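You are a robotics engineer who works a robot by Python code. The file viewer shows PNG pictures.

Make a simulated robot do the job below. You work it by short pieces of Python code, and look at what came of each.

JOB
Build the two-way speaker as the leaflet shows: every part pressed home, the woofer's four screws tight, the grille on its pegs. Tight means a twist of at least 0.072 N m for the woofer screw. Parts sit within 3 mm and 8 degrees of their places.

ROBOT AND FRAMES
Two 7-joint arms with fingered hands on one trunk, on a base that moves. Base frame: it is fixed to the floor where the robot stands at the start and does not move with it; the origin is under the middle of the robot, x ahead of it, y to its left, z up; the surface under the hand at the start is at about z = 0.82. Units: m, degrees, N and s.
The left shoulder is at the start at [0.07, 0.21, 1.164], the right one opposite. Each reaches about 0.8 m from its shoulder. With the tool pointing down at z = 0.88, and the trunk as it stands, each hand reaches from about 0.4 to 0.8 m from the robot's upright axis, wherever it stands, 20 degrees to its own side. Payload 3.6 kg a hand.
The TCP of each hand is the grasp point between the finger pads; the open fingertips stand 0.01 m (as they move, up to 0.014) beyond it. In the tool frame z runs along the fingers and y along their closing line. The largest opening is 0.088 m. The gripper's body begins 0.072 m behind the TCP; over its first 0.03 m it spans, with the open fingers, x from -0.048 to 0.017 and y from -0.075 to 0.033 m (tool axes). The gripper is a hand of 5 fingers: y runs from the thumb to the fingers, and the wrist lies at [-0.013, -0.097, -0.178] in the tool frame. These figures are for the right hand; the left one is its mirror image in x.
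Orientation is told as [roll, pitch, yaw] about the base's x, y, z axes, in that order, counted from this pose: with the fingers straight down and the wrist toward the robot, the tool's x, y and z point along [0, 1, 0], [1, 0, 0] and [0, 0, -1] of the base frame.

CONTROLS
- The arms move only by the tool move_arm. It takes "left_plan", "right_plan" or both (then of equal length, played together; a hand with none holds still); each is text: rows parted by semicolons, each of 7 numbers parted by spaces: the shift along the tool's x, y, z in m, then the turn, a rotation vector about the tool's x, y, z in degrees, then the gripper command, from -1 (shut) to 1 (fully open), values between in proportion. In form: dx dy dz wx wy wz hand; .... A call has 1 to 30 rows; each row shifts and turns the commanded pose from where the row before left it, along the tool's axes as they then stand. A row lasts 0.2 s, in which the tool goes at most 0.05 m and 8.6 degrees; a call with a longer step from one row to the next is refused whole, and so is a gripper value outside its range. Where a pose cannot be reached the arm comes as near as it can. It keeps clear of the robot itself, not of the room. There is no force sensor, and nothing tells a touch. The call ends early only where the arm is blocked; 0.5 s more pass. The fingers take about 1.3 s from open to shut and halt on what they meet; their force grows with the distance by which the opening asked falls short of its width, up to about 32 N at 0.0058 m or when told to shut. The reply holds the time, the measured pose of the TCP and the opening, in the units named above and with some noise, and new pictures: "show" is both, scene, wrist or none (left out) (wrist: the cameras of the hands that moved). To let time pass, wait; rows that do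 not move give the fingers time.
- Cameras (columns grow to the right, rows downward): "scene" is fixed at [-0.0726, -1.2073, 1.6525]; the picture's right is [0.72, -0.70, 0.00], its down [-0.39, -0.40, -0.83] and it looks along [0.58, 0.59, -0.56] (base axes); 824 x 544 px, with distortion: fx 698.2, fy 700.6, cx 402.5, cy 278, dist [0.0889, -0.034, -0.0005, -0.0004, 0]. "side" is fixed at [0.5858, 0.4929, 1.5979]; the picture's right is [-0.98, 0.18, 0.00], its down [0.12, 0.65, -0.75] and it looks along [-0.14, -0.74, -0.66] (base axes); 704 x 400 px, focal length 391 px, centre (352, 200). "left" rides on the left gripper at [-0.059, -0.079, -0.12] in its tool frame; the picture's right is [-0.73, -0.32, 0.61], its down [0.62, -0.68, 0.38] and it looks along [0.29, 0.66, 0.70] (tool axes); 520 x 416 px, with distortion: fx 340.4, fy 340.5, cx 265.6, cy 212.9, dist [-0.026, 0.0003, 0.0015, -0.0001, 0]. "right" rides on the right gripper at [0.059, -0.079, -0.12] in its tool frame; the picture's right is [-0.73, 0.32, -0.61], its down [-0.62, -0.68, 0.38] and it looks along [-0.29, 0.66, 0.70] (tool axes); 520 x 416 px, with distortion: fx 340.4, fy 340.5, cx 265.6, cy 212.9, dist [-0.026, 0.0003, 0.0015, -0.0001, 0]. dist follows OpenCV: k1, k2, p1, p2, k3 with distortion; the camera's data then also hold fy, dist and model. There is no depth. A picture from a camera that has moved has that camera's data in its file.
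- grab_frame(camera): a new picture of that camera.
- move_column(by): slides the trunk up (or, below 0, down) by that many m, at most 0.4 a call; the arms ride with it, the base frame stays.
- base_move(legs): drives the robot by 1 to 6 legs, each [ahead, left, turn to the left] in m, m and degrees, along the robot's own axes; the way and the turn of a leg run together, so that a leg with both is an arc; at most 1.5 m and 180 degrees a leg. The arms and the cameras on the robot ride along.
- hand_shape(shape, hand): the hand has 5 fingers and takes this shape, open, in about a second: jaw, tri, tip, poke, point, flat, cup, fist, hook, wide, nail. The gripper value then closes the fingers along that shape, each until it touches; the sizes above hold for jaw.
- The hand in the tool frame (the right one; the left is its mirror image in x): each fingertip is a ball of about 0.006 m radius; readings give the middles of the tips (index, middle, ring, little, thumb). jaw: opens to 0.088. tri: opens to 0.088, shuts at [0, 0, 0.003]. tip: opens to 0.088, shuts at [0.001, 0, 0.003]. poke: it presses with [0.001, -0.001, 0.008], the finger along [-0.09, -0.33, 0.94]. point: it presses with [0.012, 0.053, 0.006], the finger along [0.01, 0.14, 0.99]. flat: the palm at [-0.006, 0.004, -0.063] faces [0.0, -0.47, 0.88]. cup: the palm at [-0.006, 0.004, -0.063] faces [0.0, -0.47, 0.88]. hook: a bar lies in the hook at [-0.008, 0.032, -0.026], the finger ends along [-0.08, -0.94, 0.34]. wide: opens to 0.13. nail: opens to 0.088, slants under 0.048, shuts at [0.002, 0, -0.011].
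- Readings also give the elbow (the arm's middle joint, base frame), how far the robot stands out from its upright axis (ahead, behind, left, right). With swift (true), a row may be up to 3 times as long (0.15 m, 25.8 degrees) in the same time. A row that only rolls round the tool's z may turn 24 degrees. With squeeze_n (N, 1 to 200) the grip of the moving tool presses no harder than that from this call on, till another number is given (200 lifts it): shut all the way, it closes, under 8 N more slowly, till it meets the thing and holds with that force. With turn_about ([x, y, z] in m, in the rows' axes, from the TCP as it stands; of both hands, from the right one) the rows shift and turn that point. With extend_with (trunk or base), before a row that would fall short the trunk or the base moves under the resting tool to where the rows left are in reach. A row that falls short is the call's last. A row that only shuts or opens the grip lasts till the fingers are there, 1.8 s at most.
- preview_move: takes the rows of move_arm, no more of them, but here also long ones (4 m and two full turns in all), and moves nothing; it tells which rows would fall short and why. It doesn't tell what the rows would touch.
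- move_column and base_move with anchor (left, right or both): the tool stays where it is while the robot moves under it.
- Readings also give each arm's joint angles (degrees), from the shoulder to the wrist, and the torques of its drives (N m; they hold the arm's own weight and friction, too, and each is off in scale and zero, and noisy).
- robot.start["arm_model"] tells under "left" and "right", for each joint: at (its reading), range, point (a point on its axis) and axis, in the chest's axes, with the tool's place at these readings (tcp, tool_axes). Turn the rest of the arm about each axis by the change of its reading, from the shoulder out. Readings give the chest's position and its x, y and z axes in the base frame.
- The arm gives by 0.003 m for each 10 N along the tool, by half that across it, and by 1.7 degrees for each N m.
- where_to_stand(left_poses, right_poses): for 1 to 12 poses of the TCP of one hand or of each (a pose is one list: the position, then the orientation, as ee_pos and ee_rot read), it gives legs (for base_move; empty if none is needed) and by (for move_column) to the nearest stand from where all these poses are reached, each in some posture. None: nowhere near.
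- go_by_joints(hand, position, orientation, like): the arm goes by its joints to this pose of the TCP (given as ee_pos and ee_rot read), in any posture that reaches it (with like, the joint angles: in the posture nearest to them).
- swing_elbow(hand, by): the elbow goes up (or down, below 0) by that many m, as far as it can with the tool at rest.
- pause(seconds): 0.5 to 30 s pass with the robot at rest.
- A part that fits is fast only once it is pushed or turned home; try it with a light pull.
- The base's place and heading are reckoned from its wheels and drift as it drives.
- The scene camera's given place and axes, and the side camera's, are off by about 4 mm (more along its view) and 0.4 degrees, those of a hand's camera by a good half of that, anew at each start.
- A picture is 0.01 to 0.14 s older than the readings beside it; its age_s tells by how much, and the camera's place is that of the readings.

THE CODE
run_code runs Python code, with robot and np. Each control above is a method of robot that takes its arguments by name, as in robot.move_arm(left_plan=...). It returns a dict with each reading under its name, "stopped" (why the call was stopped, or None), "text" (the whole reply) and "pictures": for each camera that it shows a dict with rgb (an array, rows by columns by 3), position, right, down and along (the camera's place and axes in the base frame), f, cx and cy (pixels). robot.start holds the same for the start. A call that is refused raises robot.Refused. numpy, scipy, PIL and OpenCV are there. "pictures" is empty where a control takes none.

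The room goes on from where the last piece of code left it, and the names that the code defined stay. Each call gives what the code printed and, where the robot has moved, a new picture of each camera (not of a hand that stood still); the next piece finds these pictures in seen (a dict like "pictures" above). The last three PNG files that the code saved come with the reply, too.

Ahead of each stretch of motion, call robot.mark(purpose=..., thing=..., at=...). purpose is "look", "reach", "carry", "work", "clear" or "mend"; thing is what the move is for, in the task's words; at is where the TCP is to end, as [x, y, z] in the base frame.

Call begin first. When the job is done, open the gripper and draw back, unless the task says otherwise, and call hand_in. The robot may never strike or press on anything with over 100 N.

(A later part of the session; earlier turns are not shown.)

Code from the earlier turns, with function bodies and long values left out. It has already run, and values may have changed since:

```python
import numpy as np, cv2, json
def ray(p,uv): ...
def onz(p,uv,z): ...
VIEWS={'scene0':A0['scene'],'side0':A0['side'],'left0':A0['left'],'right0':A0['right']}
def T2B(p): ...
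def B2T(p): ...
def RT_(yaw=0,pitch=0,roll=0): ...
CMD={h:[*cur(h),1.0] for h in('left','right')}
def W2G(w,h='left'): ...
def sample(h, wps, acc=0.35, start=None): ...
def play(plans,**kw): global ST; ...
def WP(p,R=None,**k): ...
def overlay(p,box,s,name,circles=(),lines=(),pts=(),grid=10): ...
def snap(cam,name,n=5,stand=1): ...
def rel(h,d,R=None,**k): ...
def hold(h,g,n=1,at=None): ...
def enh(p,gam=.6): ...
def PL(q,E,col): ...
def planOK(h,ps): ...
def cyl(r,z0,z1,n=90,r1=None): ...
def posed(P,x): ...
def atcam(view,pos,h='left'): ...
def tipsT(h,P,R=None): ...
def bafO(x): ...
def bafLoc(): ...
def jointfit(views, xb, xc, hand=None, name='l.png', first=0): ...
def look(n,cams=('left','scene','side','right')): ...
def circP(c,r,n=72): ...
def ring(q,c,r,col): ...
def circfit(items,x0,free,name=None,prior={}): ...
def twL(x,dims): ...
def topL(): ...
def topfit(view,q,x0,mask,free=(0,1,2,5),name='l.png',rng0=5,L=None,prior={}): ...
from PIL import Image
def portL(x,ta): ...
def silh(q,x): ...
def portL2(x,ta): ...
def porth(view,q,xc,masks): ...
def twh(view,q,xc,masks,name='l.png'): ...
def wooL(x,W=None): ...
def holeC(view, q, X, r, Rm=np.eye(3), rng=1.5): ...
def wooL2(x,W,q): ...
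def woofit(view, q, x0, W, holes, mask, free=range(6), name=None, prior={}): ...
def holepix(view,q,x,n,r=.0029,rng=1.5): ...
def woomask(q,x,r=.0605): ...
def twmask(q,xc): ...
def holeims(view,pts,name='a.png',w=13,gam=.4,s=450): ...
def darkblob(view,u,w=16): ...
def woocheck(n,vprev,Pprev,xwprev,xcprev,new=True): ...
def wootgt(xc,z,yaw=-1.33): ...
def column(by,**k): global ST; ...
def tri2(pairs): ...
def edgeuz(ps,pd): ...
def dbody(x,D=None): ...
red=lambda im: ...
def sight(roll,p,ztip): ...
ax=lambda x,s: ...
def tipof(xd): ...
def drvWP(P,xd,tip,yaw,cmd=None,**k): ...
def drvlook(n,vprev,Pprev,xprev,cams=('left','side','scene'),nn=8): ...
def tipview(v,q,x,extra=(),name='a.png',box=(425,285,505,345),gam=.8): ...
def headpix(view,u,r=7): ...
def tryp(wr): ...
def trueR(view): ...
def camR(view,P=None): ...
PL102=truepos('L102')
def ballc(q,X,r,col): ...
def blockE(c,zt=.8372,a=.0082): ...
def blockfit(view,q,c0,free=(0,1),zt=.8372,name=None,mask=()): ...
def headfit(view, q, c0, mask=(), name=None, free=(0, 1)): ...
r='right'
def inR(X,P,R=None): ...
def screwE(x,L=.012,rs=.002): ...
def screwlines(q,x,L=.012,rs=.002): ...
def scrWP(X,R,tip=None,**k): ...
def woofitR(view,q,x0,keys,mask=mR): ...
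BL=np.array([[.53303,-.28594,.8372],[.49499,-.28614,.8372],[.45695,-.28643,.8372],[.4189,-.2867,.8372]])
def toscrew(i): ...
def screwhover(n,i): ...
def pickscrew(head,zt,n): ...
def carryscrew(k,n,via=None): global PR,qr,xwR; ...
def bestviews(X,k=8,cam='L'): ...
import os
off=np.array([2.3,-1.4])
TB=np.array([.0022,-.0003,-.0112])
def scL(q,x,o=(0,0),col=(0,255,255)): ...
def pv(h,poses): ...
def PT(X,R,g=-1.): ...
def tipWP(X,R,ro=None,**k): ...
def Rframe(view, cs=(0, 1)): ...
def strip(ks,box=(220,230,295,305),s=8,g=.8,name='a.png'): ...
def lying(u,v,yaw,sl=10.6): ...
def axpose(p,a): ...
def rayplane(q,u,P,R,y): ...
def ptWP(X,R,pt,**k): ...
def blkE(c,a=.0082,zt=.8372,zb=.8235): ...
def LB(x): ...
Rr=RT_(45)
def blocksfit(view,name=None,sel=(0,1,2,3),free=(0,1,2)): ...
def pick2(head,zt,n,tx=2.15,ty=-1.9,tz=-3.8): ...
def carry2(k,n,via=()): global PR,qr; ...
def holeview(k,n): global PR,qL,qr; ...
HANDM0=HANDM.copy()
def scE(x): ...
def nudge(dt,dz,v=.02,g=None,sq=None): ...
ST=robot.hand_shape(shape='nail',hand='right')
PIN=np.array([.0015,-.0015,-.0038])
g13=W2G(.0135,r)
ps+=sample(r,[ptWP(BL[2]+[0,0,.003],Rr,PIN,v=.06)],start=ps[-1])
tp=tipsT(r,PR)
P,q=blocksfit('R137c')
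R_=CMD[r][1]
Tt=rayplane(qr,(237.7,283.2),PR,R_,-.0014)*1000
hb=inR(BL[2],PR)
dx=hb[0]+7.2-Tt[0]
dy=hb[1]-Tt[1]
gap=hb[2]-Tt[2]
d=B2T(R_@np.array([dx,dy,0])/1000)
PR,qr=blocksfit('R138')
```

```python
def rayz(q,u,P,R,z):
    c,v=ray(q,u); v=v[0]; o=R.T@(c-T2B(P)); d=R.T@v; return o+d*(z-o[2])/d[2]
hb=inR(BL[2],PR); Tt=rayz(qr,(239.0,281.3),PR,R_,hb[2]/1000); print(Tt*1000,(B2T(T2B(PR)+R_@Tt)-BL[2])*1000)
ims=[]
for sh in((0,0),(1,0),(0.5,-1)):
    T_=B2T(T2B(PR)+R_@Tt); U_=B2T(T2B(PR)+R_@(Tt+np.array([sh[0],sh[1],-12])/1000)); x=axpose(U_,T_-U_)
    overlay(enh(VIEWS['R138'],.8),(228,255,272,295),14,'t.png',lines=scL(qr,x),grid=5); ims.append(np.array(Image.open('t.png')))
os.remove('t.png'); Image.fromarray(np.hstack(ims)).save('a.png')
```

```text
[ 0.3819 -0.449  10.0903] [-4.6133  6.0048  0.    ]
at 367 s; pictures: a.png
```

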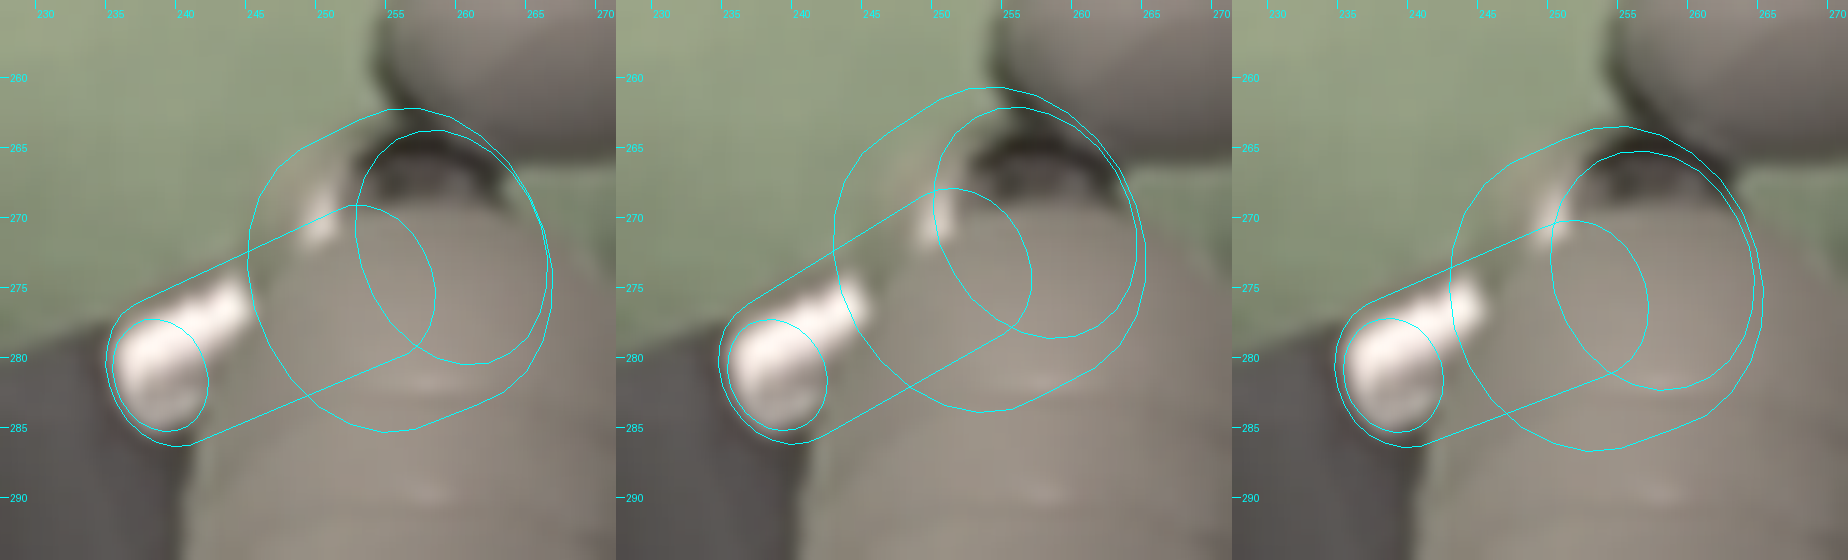

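```python
def deepen(dx,dy,dz,n,w=.0085):
    d=B2T(CMD[r][1]@np.array([dx,dy,0])/1000); p0=CMD[r][0]; R_=CMD[r][1]; gw=W2G(w,r)
    f=lambda a,z,g:(p0+T2B(d*a+[0,0,z/1000]),R_,g)
    ps=[f(.7,dz*.25,gw),f(1,dz*.7,gw),f(1,dz,gw),f(1,dz,gw),f(1,dz,-1.)]
    play({r:ps},squeeze_n=3); look(n,('right',)); print(ST['right_fingertips'][0],ST['right_fingertips'][4])
deepen(-1.5,.2,-4.8,139)
PR,qr=blocksfit('R139'); print(inR(BL[2],PR)); strip(['R138','R139'],box=(215,240,290,315),s=12)
```

```text
TEXT: ["right joints allow a turn about the tool's z of: [20.0, -140.0]"]
right t 368.9 T [ 0.4523 -0.281   0.8409] rpy [ 0.   0.2 45.3] err mm [-4.2  0.9  1.6] deg [-0.1  0.1  0.3] w 0.0 chest 1.232 
   q [49.9, 8.6, -94.1, 105.2, 18.3, -69.9, 58.4] 
   tq [9.54, -3.06, 4.76, 3.6, -0.33, 0.28, 0.02] stopped None
R139 tool by cam pose [ 0.455  -0.2804  0.8411] minus cmd [-1.5  1.5  1.8] [-0.35  0.11  0.13]
[0.0043, 0.0038, -0.01] [0.0012, -0.0055, -0.0118]
edgefit [-0.54  0.3   0.63] n 160 med 0.09 sd [0.36 0.09 0.79]
[-5.7936 -1.8845  3.1771]
at 369 s; pictures: scene, right, side, a.png
```

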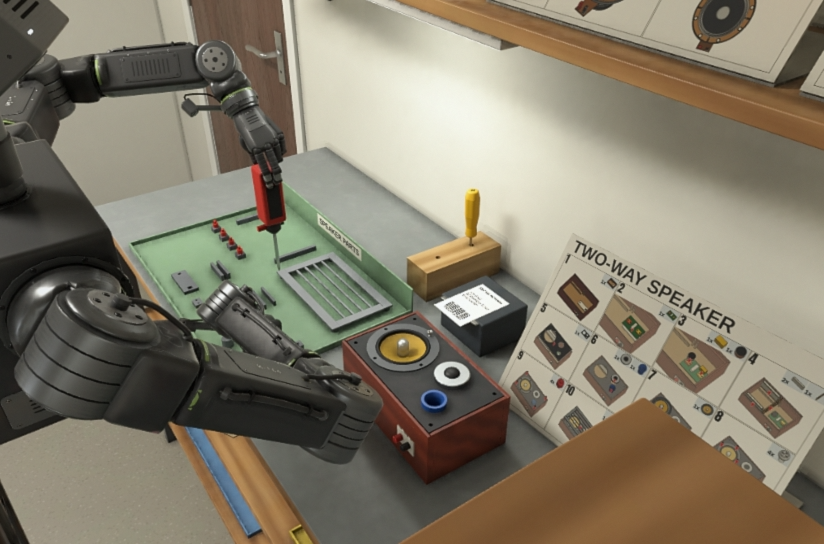

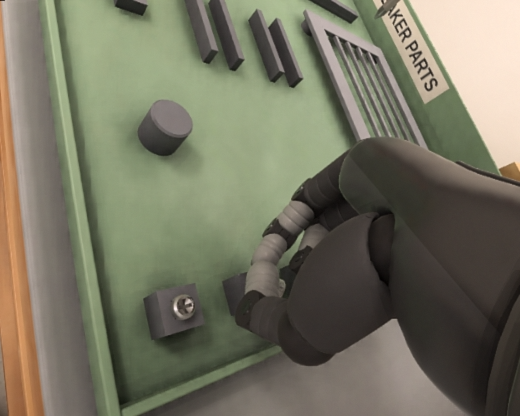

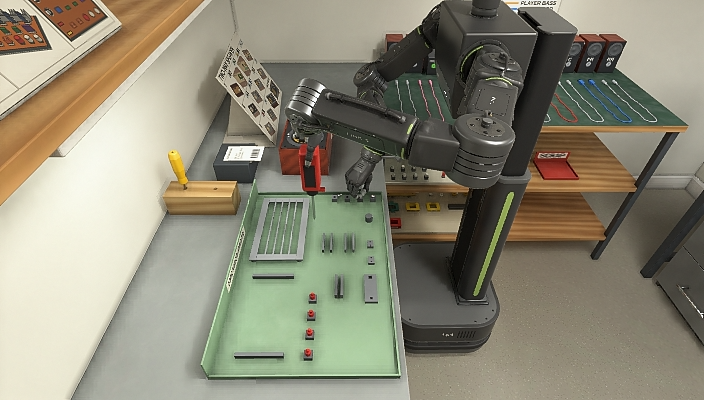

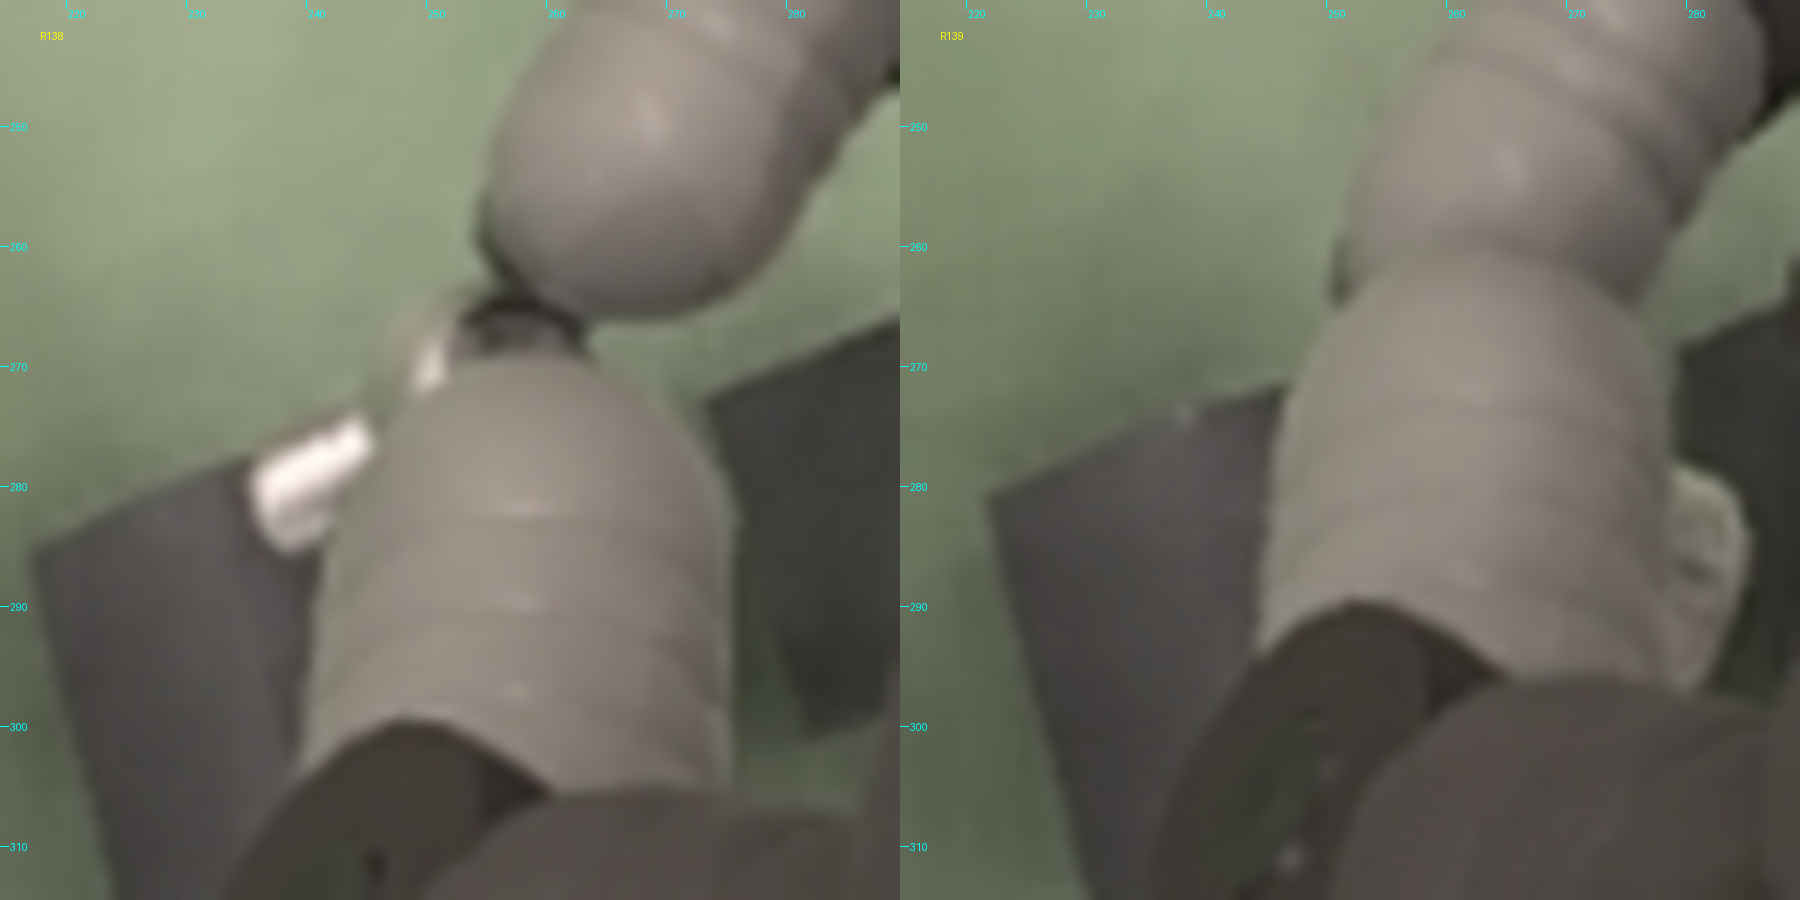

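```python
look(139,('left',)); qL=atcam('L139',PL102)
overlay(enh(VIEWS['L139'],.8),(430,95,500,165),15,'b.png',lines=[(l+off,c) for l,c in PL(qL,blockE(BL[2])[:4],(255,255,0))],grid=5)
overlay(enh(VIEWS['R139'],.6),(215,240,310,325),12,'a.png',lines=PL(qr,blockE(BL[2])[:4]+blockE(BL[2],a=.003)[:4],(255,255,0)),grid=5)
```

```text
L139 tool by cam pose [ 0.5756 -0.1326  1.0961] minus cmd [ 0.7  2.  -1.5] [-0.22 -0.28  0.19]
at 369 s; pictures: b.png, a.png
```

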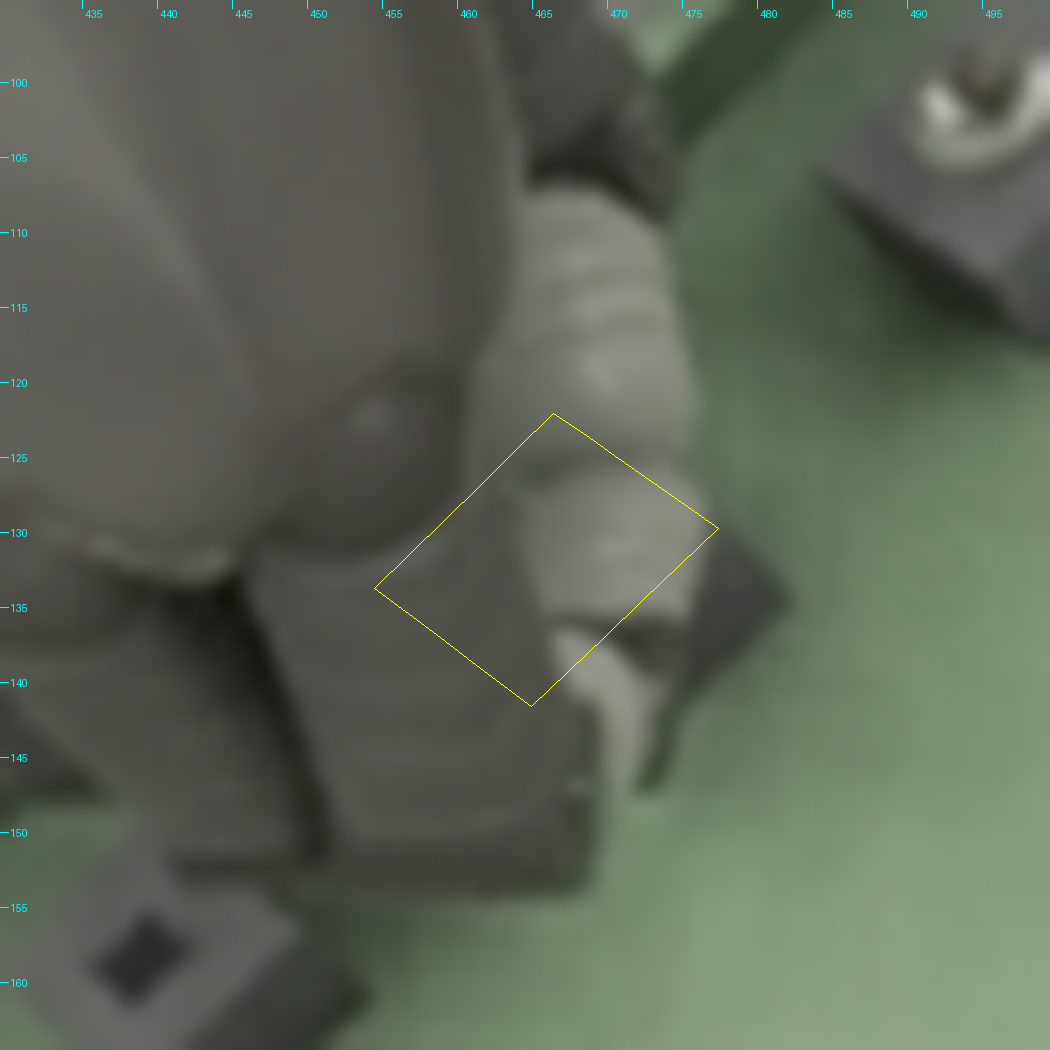

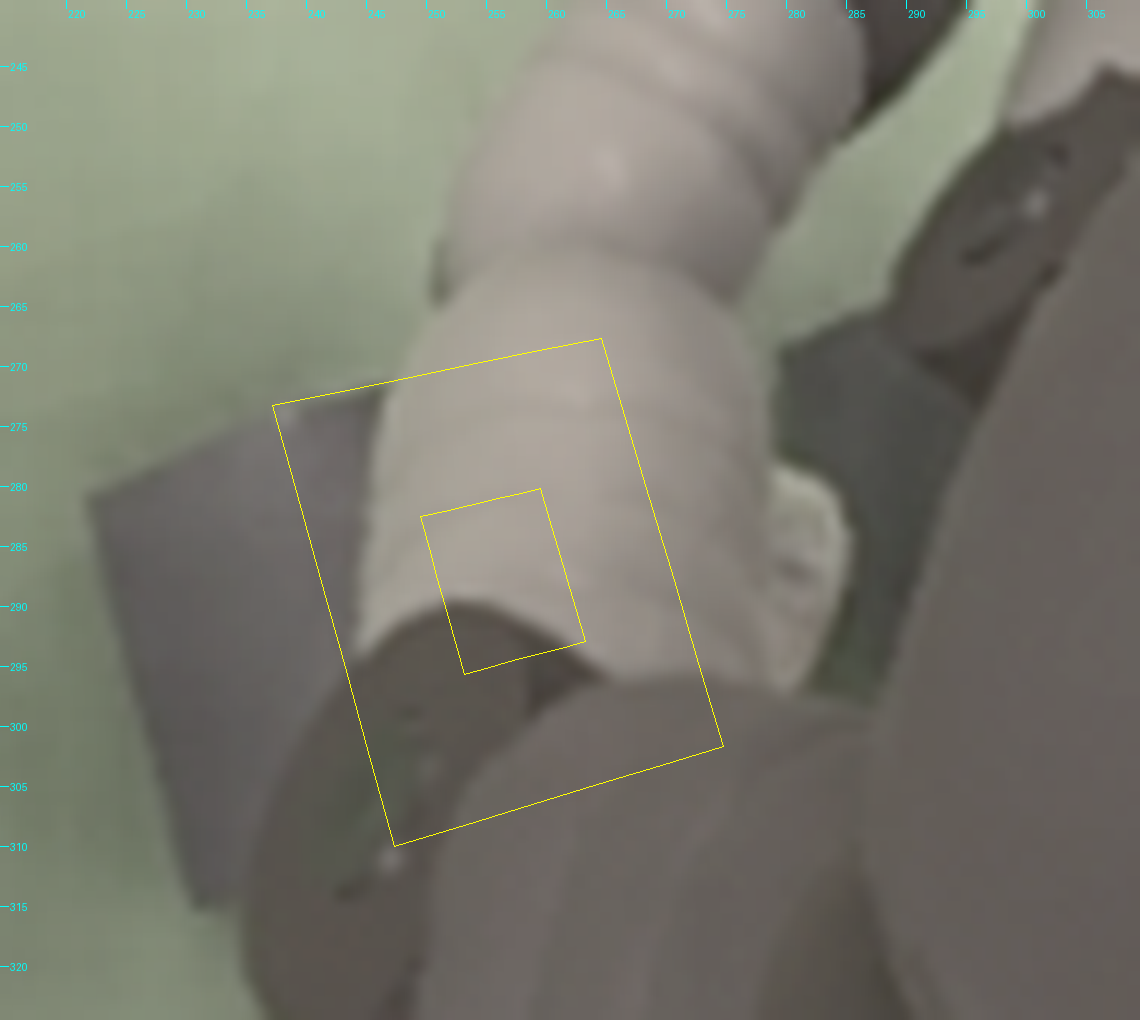

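```python
robot.mark(purpose='mend',thing='woofer screw',at=list(CMD[r][0]+[0,0,.002]))
ps=sample(r,[rel(r,[0,0,.0015],v=.02)]); ps+=hold(r,W2G(.022,r),1,at=ps[-1]); play({r:ps},squeeze_n=2)
look(140,('right',)); PR,qr=blocksfit('R140'); print(inR(BL[2],PR),ST['right_fingertips'][0],ST['right_fingertips'][4])
overlay(enh(VIEWS['R140'],.7),(215,235,310,320),13,'a.png',lines=PL(qr,blockE(BL[2])[:4],(255,255,0)),grid=5)
```

```text
TEXT: ["right joints allow a turn about the tool's z of: [20.0, -140.0]"]
right t 370.1 T [ 0.4544 -0.2811  0.8428] rpy [ 0.   0.2 45.3] err mm [-2.1  0.8  2. ] deg [-0.1  0.1  0.3] w 0.022 chest 1.232 
   q [50.1, 8.6, -94.0, 105.3, 18.5, -70.0, 58.3] 
   tq [9.5, -3.16, 4.76, 3.65, -0.36, 0.27, 0.03] stopped None
R140 tool by cam pose [ 0.4536 -0.281   0.8424] minus cmd [-2.9  0.9  1.6] [-0.2   0.07  0.25]
edgefit [-0.57 -0.17  0.76] n 184 med 0.09 sd [0.32 0.08 0.71]
[-5.587  -2.2705  4.6467] [0.0017, 0.0165, -0.01] [0.001, -0.0181, -0.0123]
at 370 s; pictures: scene, right, side, a.png
```

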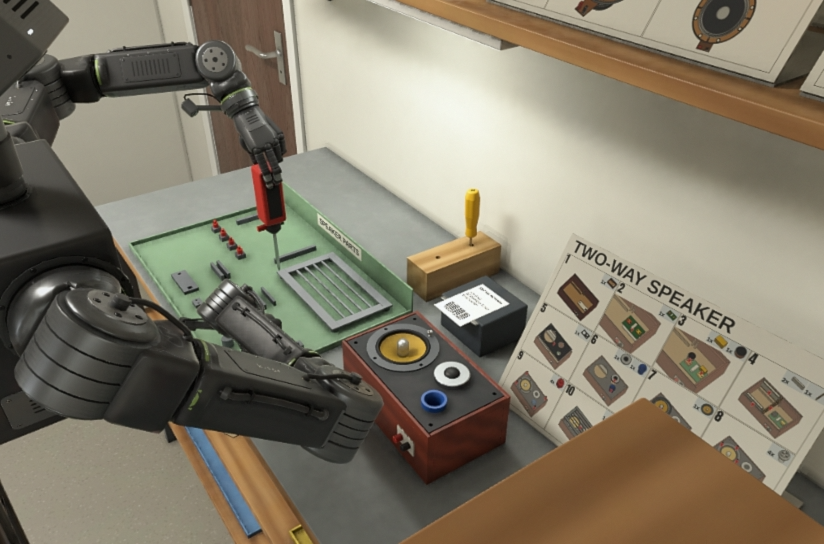

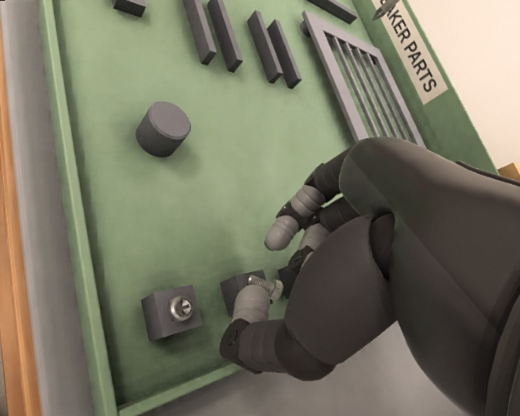

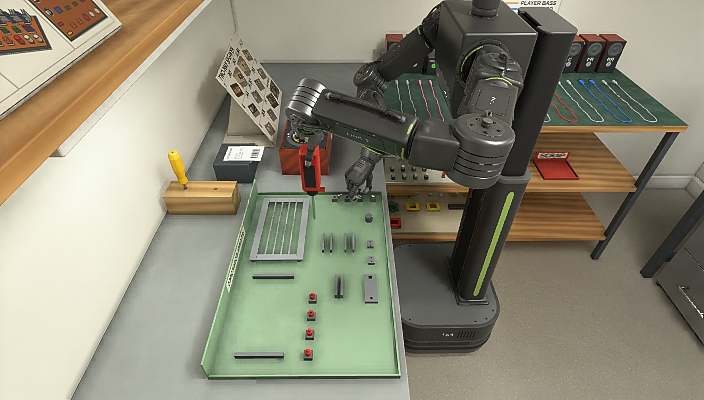

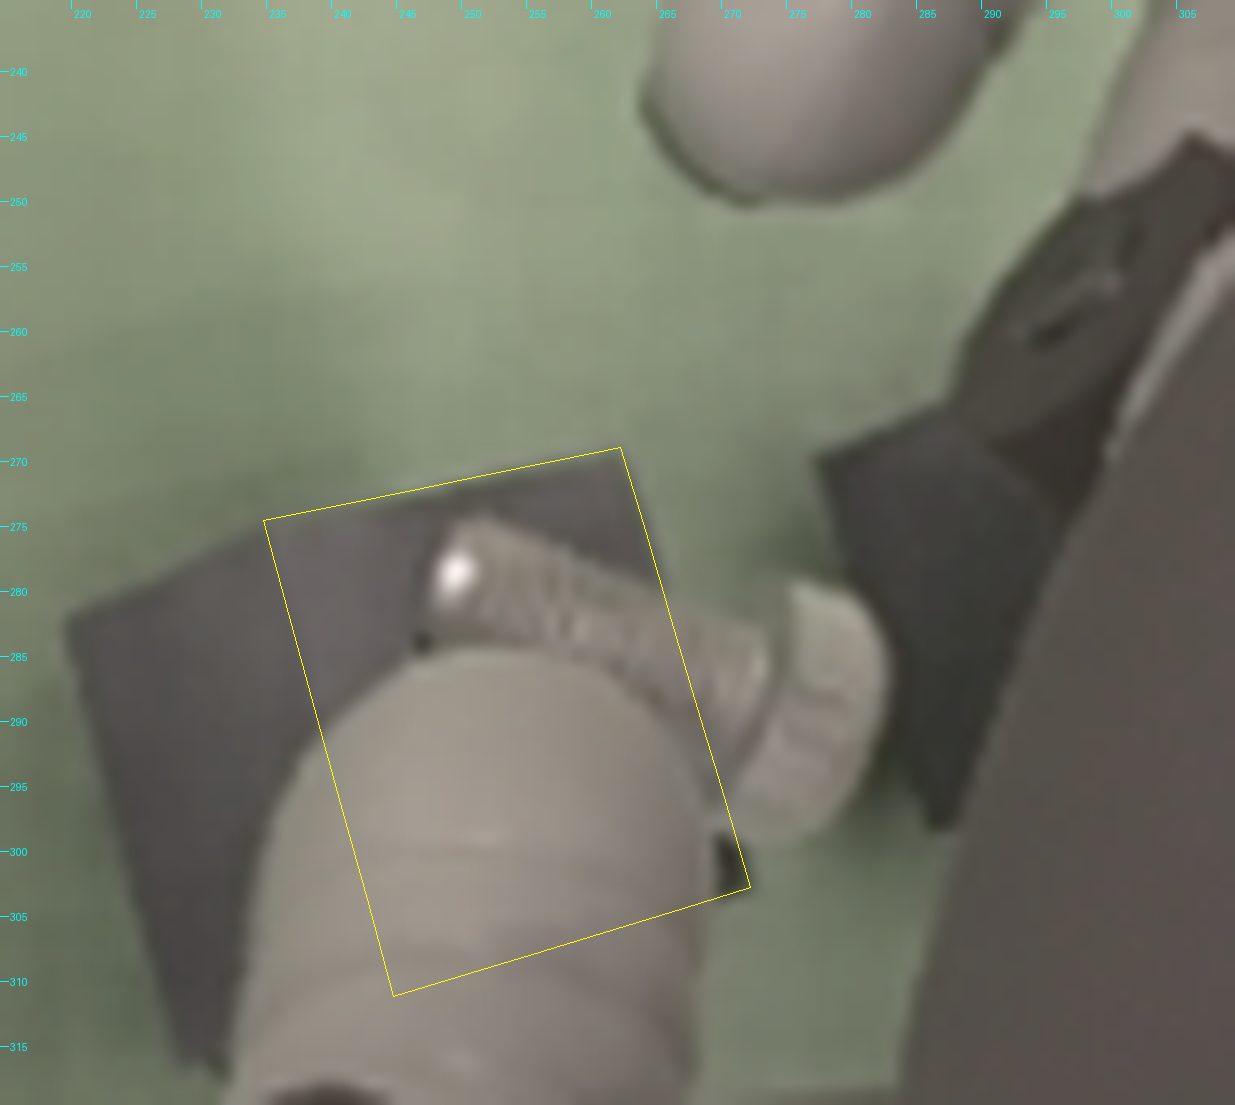

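```python
def scE(x): return [posed(cyl(.0025,0,-.0115,24),x),posed(cyl(.0019,-.012,-.012,24),x),posed(cyl(.0046,0,.0032,24),x),posed(cyl(.0036,.0042,.0042,24),x)]
T1=B2T(onz(qr,(249.3,279.7),.8372+.0024)); U1=B2T(onz(qr,(271.5,288.6),.8372+.0045)); print((T1-BL[2])*1000,(U1-BL[2])*1000,np.linalg.norm(T1-U1),np.degrees(np.arctan2(-(T1-U1)[0],(T1-U1)[1])))
xs=axpose(U1,T1-U1)
overlay(enh(VIEWS['R140'],.7),(235,262,295,310),18,'a.png',lines=scL(qr,xs),grid=5)
for yaw in(30,40):
    for ro in(30,40): print(yaw,ro,pv(r,[PT(U1+[0,0,.002],RT_(yaw,0,ro))]))
```

```text
[-2.9838  4.2956  2.4   ] [ 6.3254 -2.1113  4.5   ] 0.011494340004762009 55.46277599701905
30 30 OK
30 40 OK
40 30 OK
40 40 OK
at 370 s; pictures: scene, side, a.png
```

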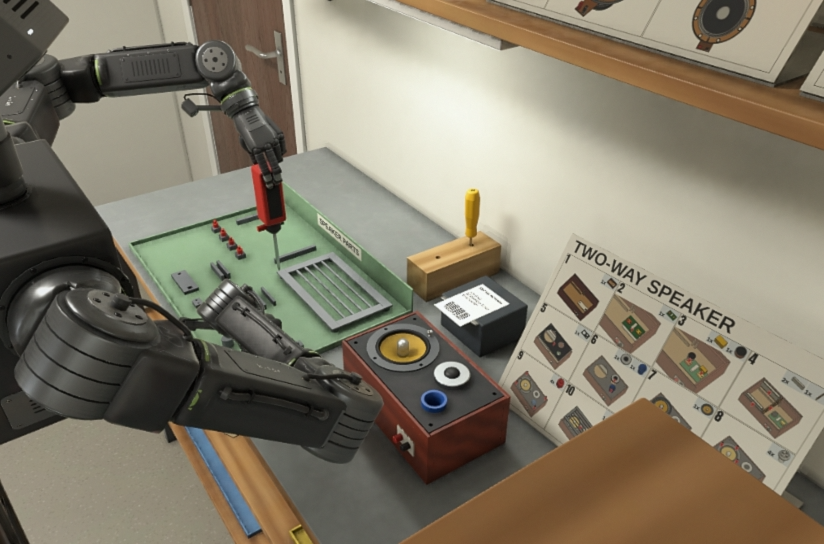

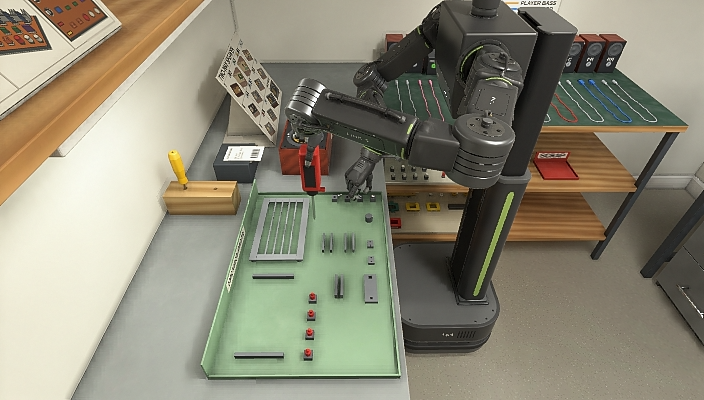

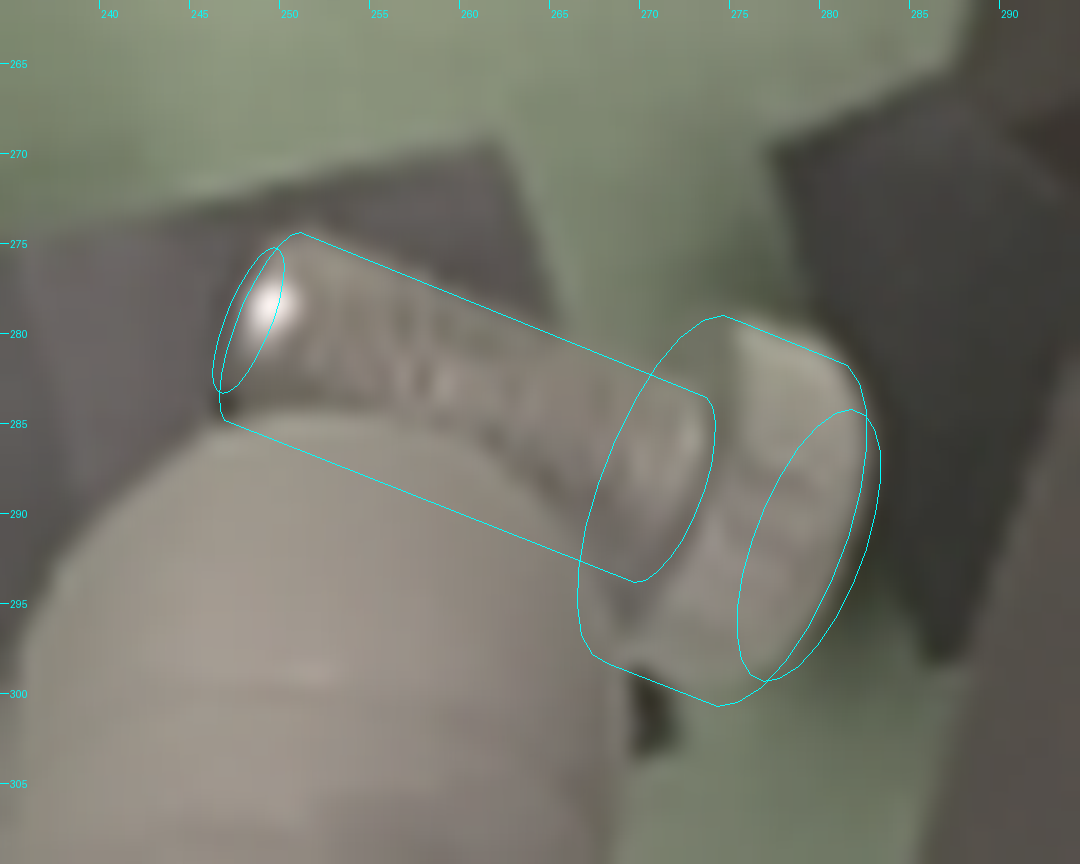

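```python
a=(T1-U1)/np.linalg.norm(T1-U1); yw=55.5; Rm=RT_(yw,0,30); RO2=np.array([-.0023,.0009,.0010])
Xp=U1-a*.0016; Xp[2]=.8372+.0066
robot.mark(purpose='mend',thing='woofer screw',at=list(tipWP(Xp,Rm)['p']))
ps=sample(r,[tipWP(Xp+[0,0,.008],RT_(53,0,24),g=W2G(.017,r),b=.003),tipWP(Xp+[0,0,.0025],Rm,v=.02)]); print(len(ps))
if planOK(r,ps): play({r:ps},squeeze_n=2)
look(141,('right',)); PR,qr=blocksfit('R141','c.png'); print(PR-B2T(CMD[r][0]),inR(Xp,PR),ST['right_fingertips'][0],ST['right_fingertips'][4]); tp=tipsT(r,PR)
overlay(enh(VIEWS['R141'],.8),(215,225,295,305),14,'a.png',lines=scL(qr,xs)+[ballc(qr,tp[j],.006,(255,255,0)) for j in(0,4)],grid=5)
```

```text
8
TEXT: ["right joints allow a turn about the tool's z of: [130.0, -10.0]"]
right t 372.3 T [ 0.4617 -0.2863  0.8351] rpy [29.8  0.1 55.6] err mm [-2.3  1.7  0.6] deg [-0.2 -0.1  0.1] w 0.0178 chest 1.2312 
   q [53.6, 18.0, -92.7, 94.6, 63.7, -34.3, 30.2] 
   tq [10.57, -1.24, 5.46, 3.17, 0.05, 0.59, 0.05] stopped None
R141 tool by cam pose [ 0.4623 -0.2868  0.8356] minus cmd [-1.7  1.2  1.1] [-0.21 -0.14  0.06]
edgefit [-0.26  1.01 -0.27] n 205 med 0.11 sd [0.07 0.27 0.52]
[-0.0017  0.0004  0.0011] [ 1.5409 -0.2381 -8.5509] [0.0027, 0.0143, -0.0095] [0.0023, -0.0144, -0.012]
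at 372 s; pictures: scene, right, side, c.png, a.png
```

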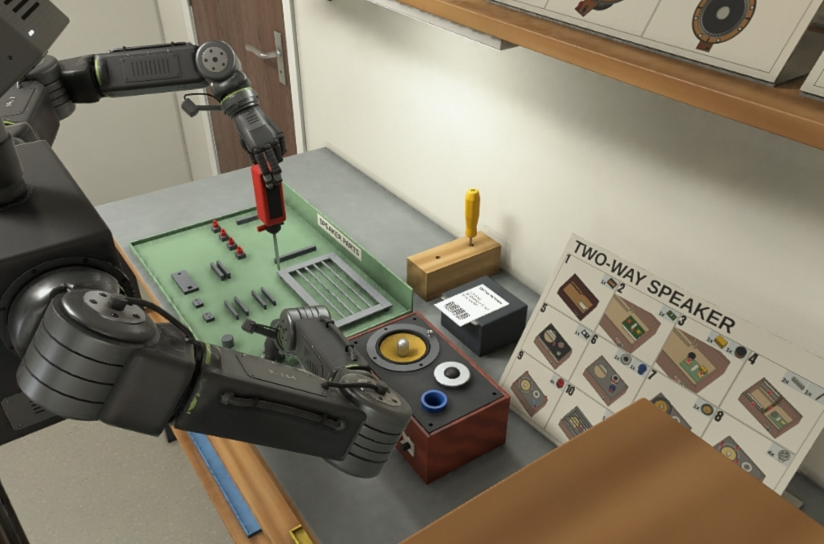

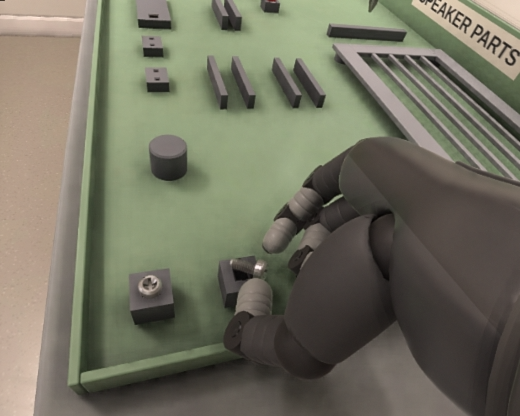

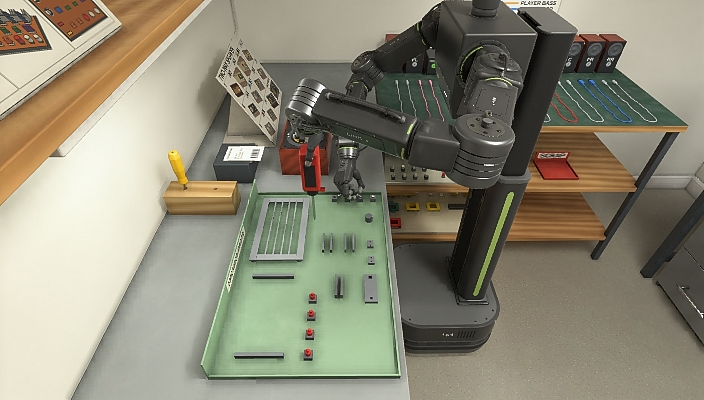

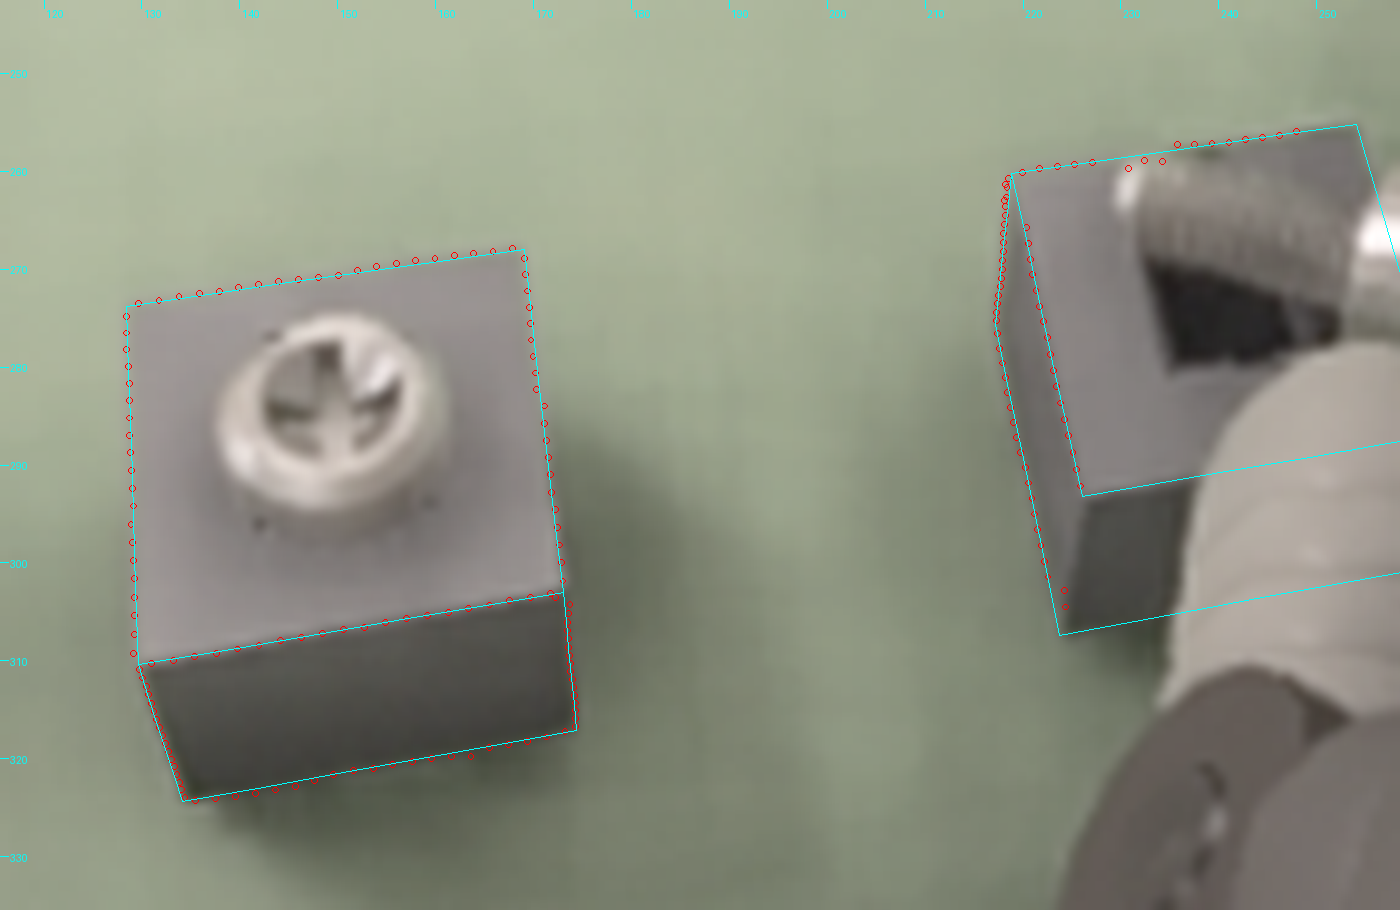

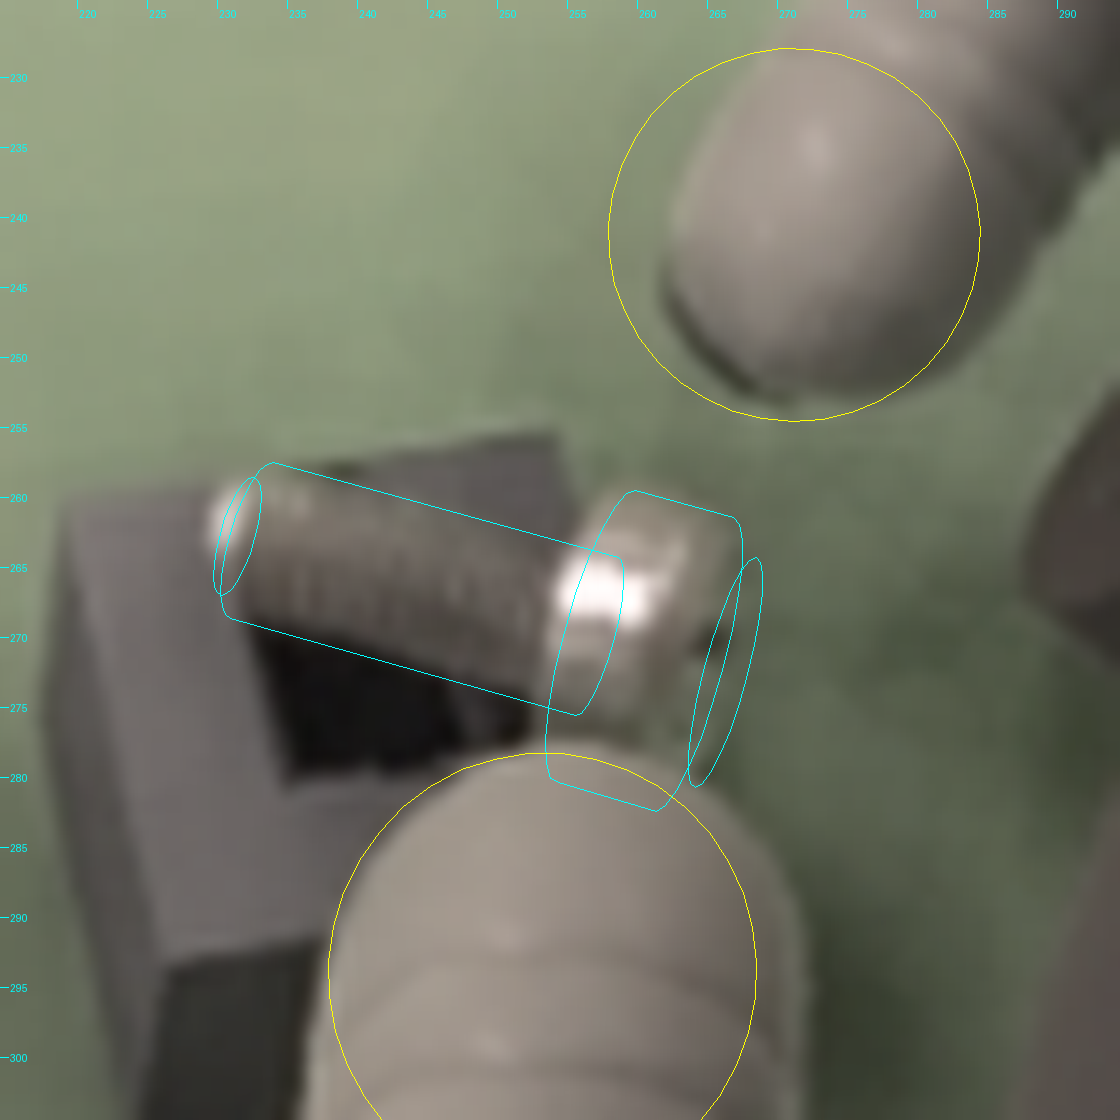

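```python
exh=np.array([-np.sin(np.radians(yw)),np.cos(np.radians(yw)),0]); eyh=np.array([np.cos(np.radians(yw)),np.sin(np.radians(yw)),0])
d=exh*.0003+eyh*.0006
ps=sample(r,[rel(r,d+[0,0,-.0026],v=.02)]); ps+=hold(r,-1.,1,at=ps[-1])
play({r:ps},squeeze_n=2); snap('right','R142c',n=5); print(ST['right_fingertips'][0],ST['right_fingertips'][4])
P,q=blocksfit('R142c'); print(inR(Xp,P))
strip(['R141','R142c','R122c'],box=(222,235,282,295),s=11)
```

```text
TEXT: ["right joints allow a turn about the tool's z of: [130.0, -10.0]"]
right t 373.8 T [ 0.4624 -0.2858  0.8331] rpy [29.8  0.1 55.6] err mm [-1.7  1.5  1.2] deg [-0.2 -0.1  0.1] w 0.0048 chest 1.2312 
   q [53.4, 17.8, -92.7, 94.2, 63.6, -34.1, 30.1] 
   tq [11.02, -2.2, 5.01, 3.28, 0.14, 0.49, -0.02] stopped None
R142c tool by cam pose [ 0.4619 -0.2857  0.8332] minus cmd [-2.2  1.6  1.3] [-0.21 -0.07  0.02]
[0.0033, 0.0055, -0.0096] [0.0017, -0.0124, -0.0124]
edgefit [-0.26  1.14 -0.35] n 205 med 0.11 sd [0.07 0.27 0.51]
[  2.3667  -0.8419 -10.5449]
at 374 s; pictures: scene, right, side, a.png
```

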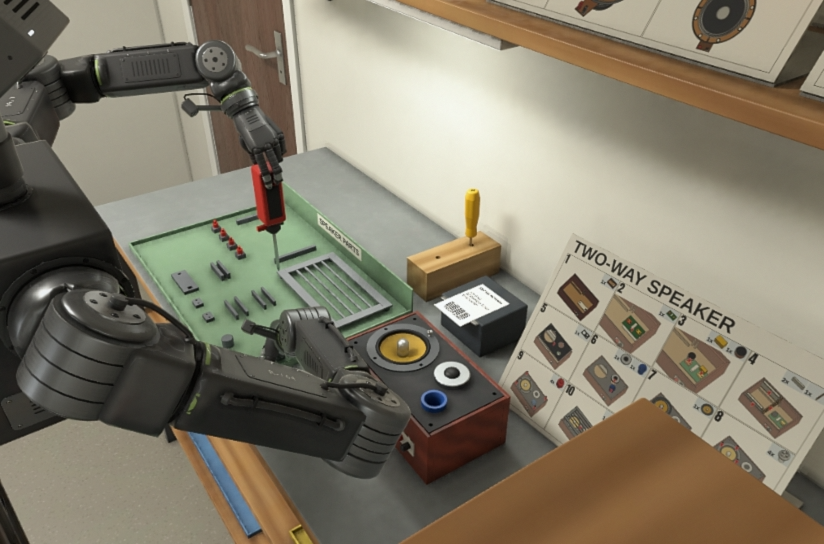

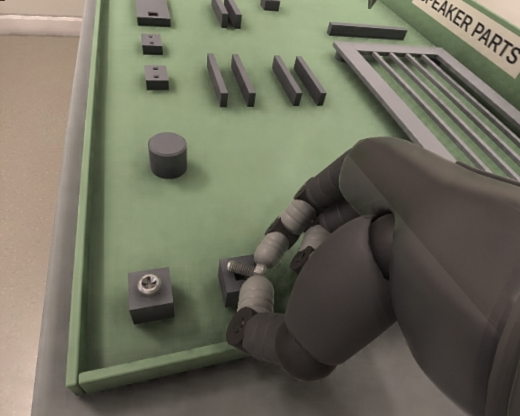

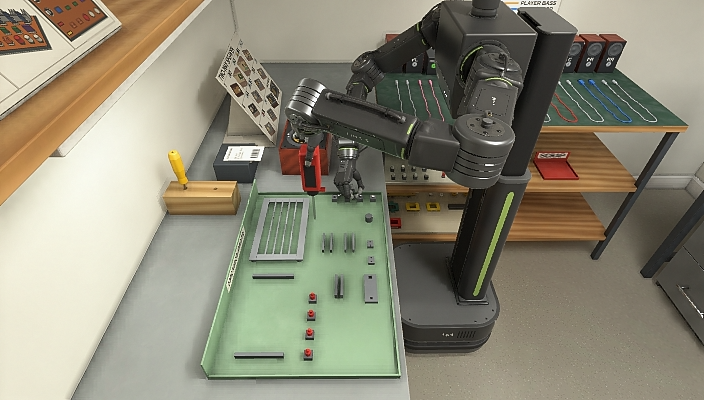

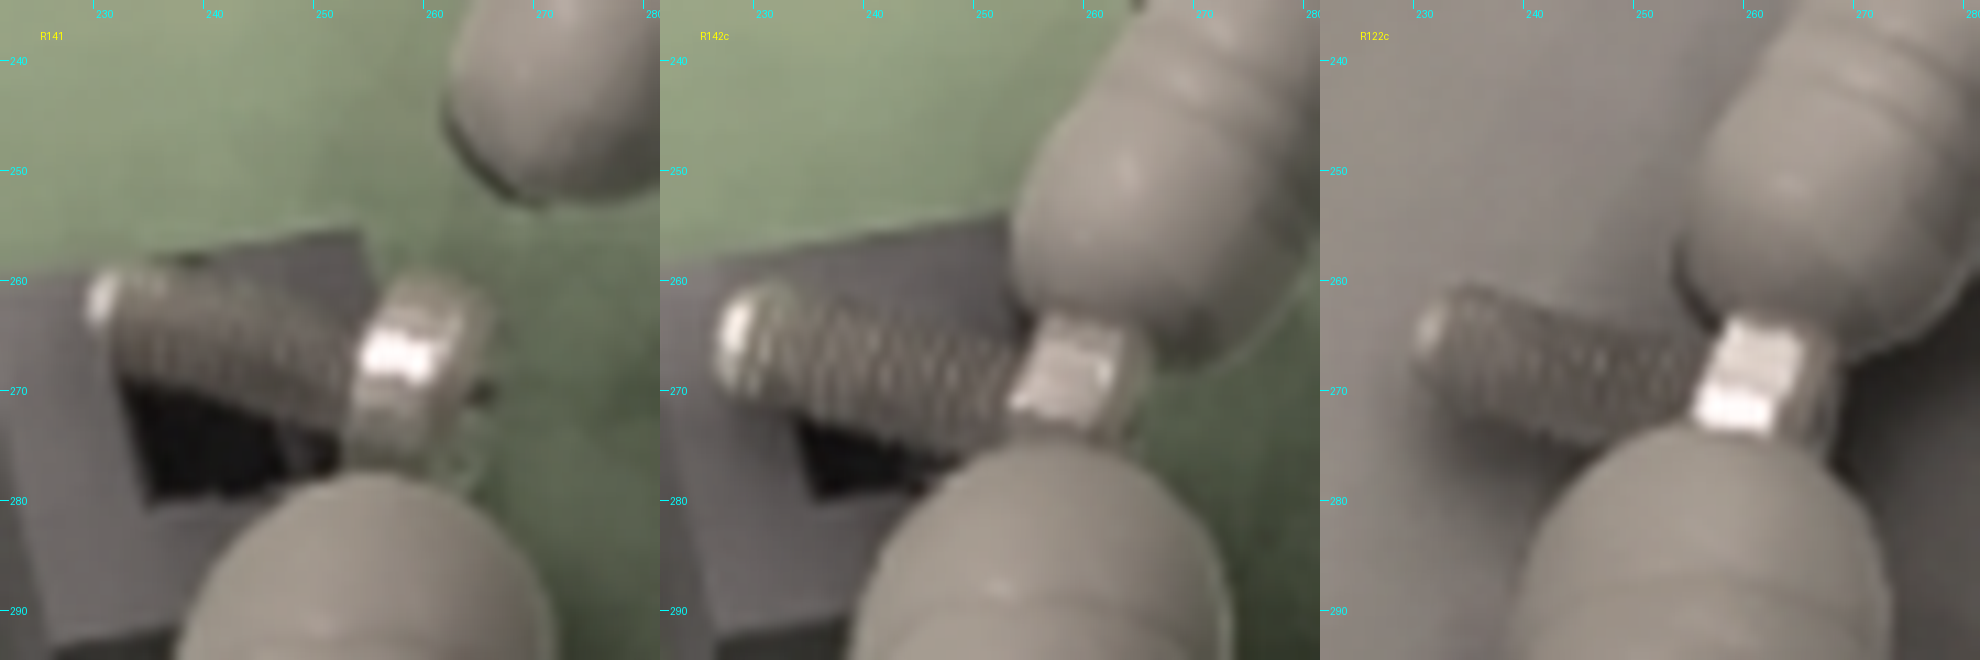

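```python
Rm=RT_(51.5,0,30); pc=CMD[r][0]+CMD[r][1]@TB; d=exh*.0011+eyh*(-.0004)+np.array([0,0,-.0005])
ps=hold(r,W2G(.015,r),1); ps+=sample(r,[dict(p=pc+T2B(d)-Rm@TB,R=Rm,v=.01,w=15)],start=ps[-1]); play({r:ps},squeeze_n=2); snap('right','R143o',n=5)
strip(['R142c','R143o','R121'],box=(222,235,282,295),s=11)
```

```text
TEXT: ["right joints allow a turn about the tool's z of: [140.0, -10.0]"]
right t 375.5 T [ 0.46   -0.2865  0.8327] rpy [29.9  0.3 51.8] err mm [-3.1  0.3  1.3] deg [-0.3  0.1  0.3] w 0.0157 chest 1.2312 
   q [51.3, 18.5, -91.1, 96.1, 56.2, -35.5, 37.5] 
   tq [10.35, -1.56, 5.2, 3.52, 0.03, 0.54, 0.04] stopped None
R143o tool by cam pose [ 0.4615 -0.2861  0.8328] minus cmd [-1.6  0.8  1.4] [-0.26 -0.04  0.32]
at 376 s; pictures: scene, right, side, a.png
```

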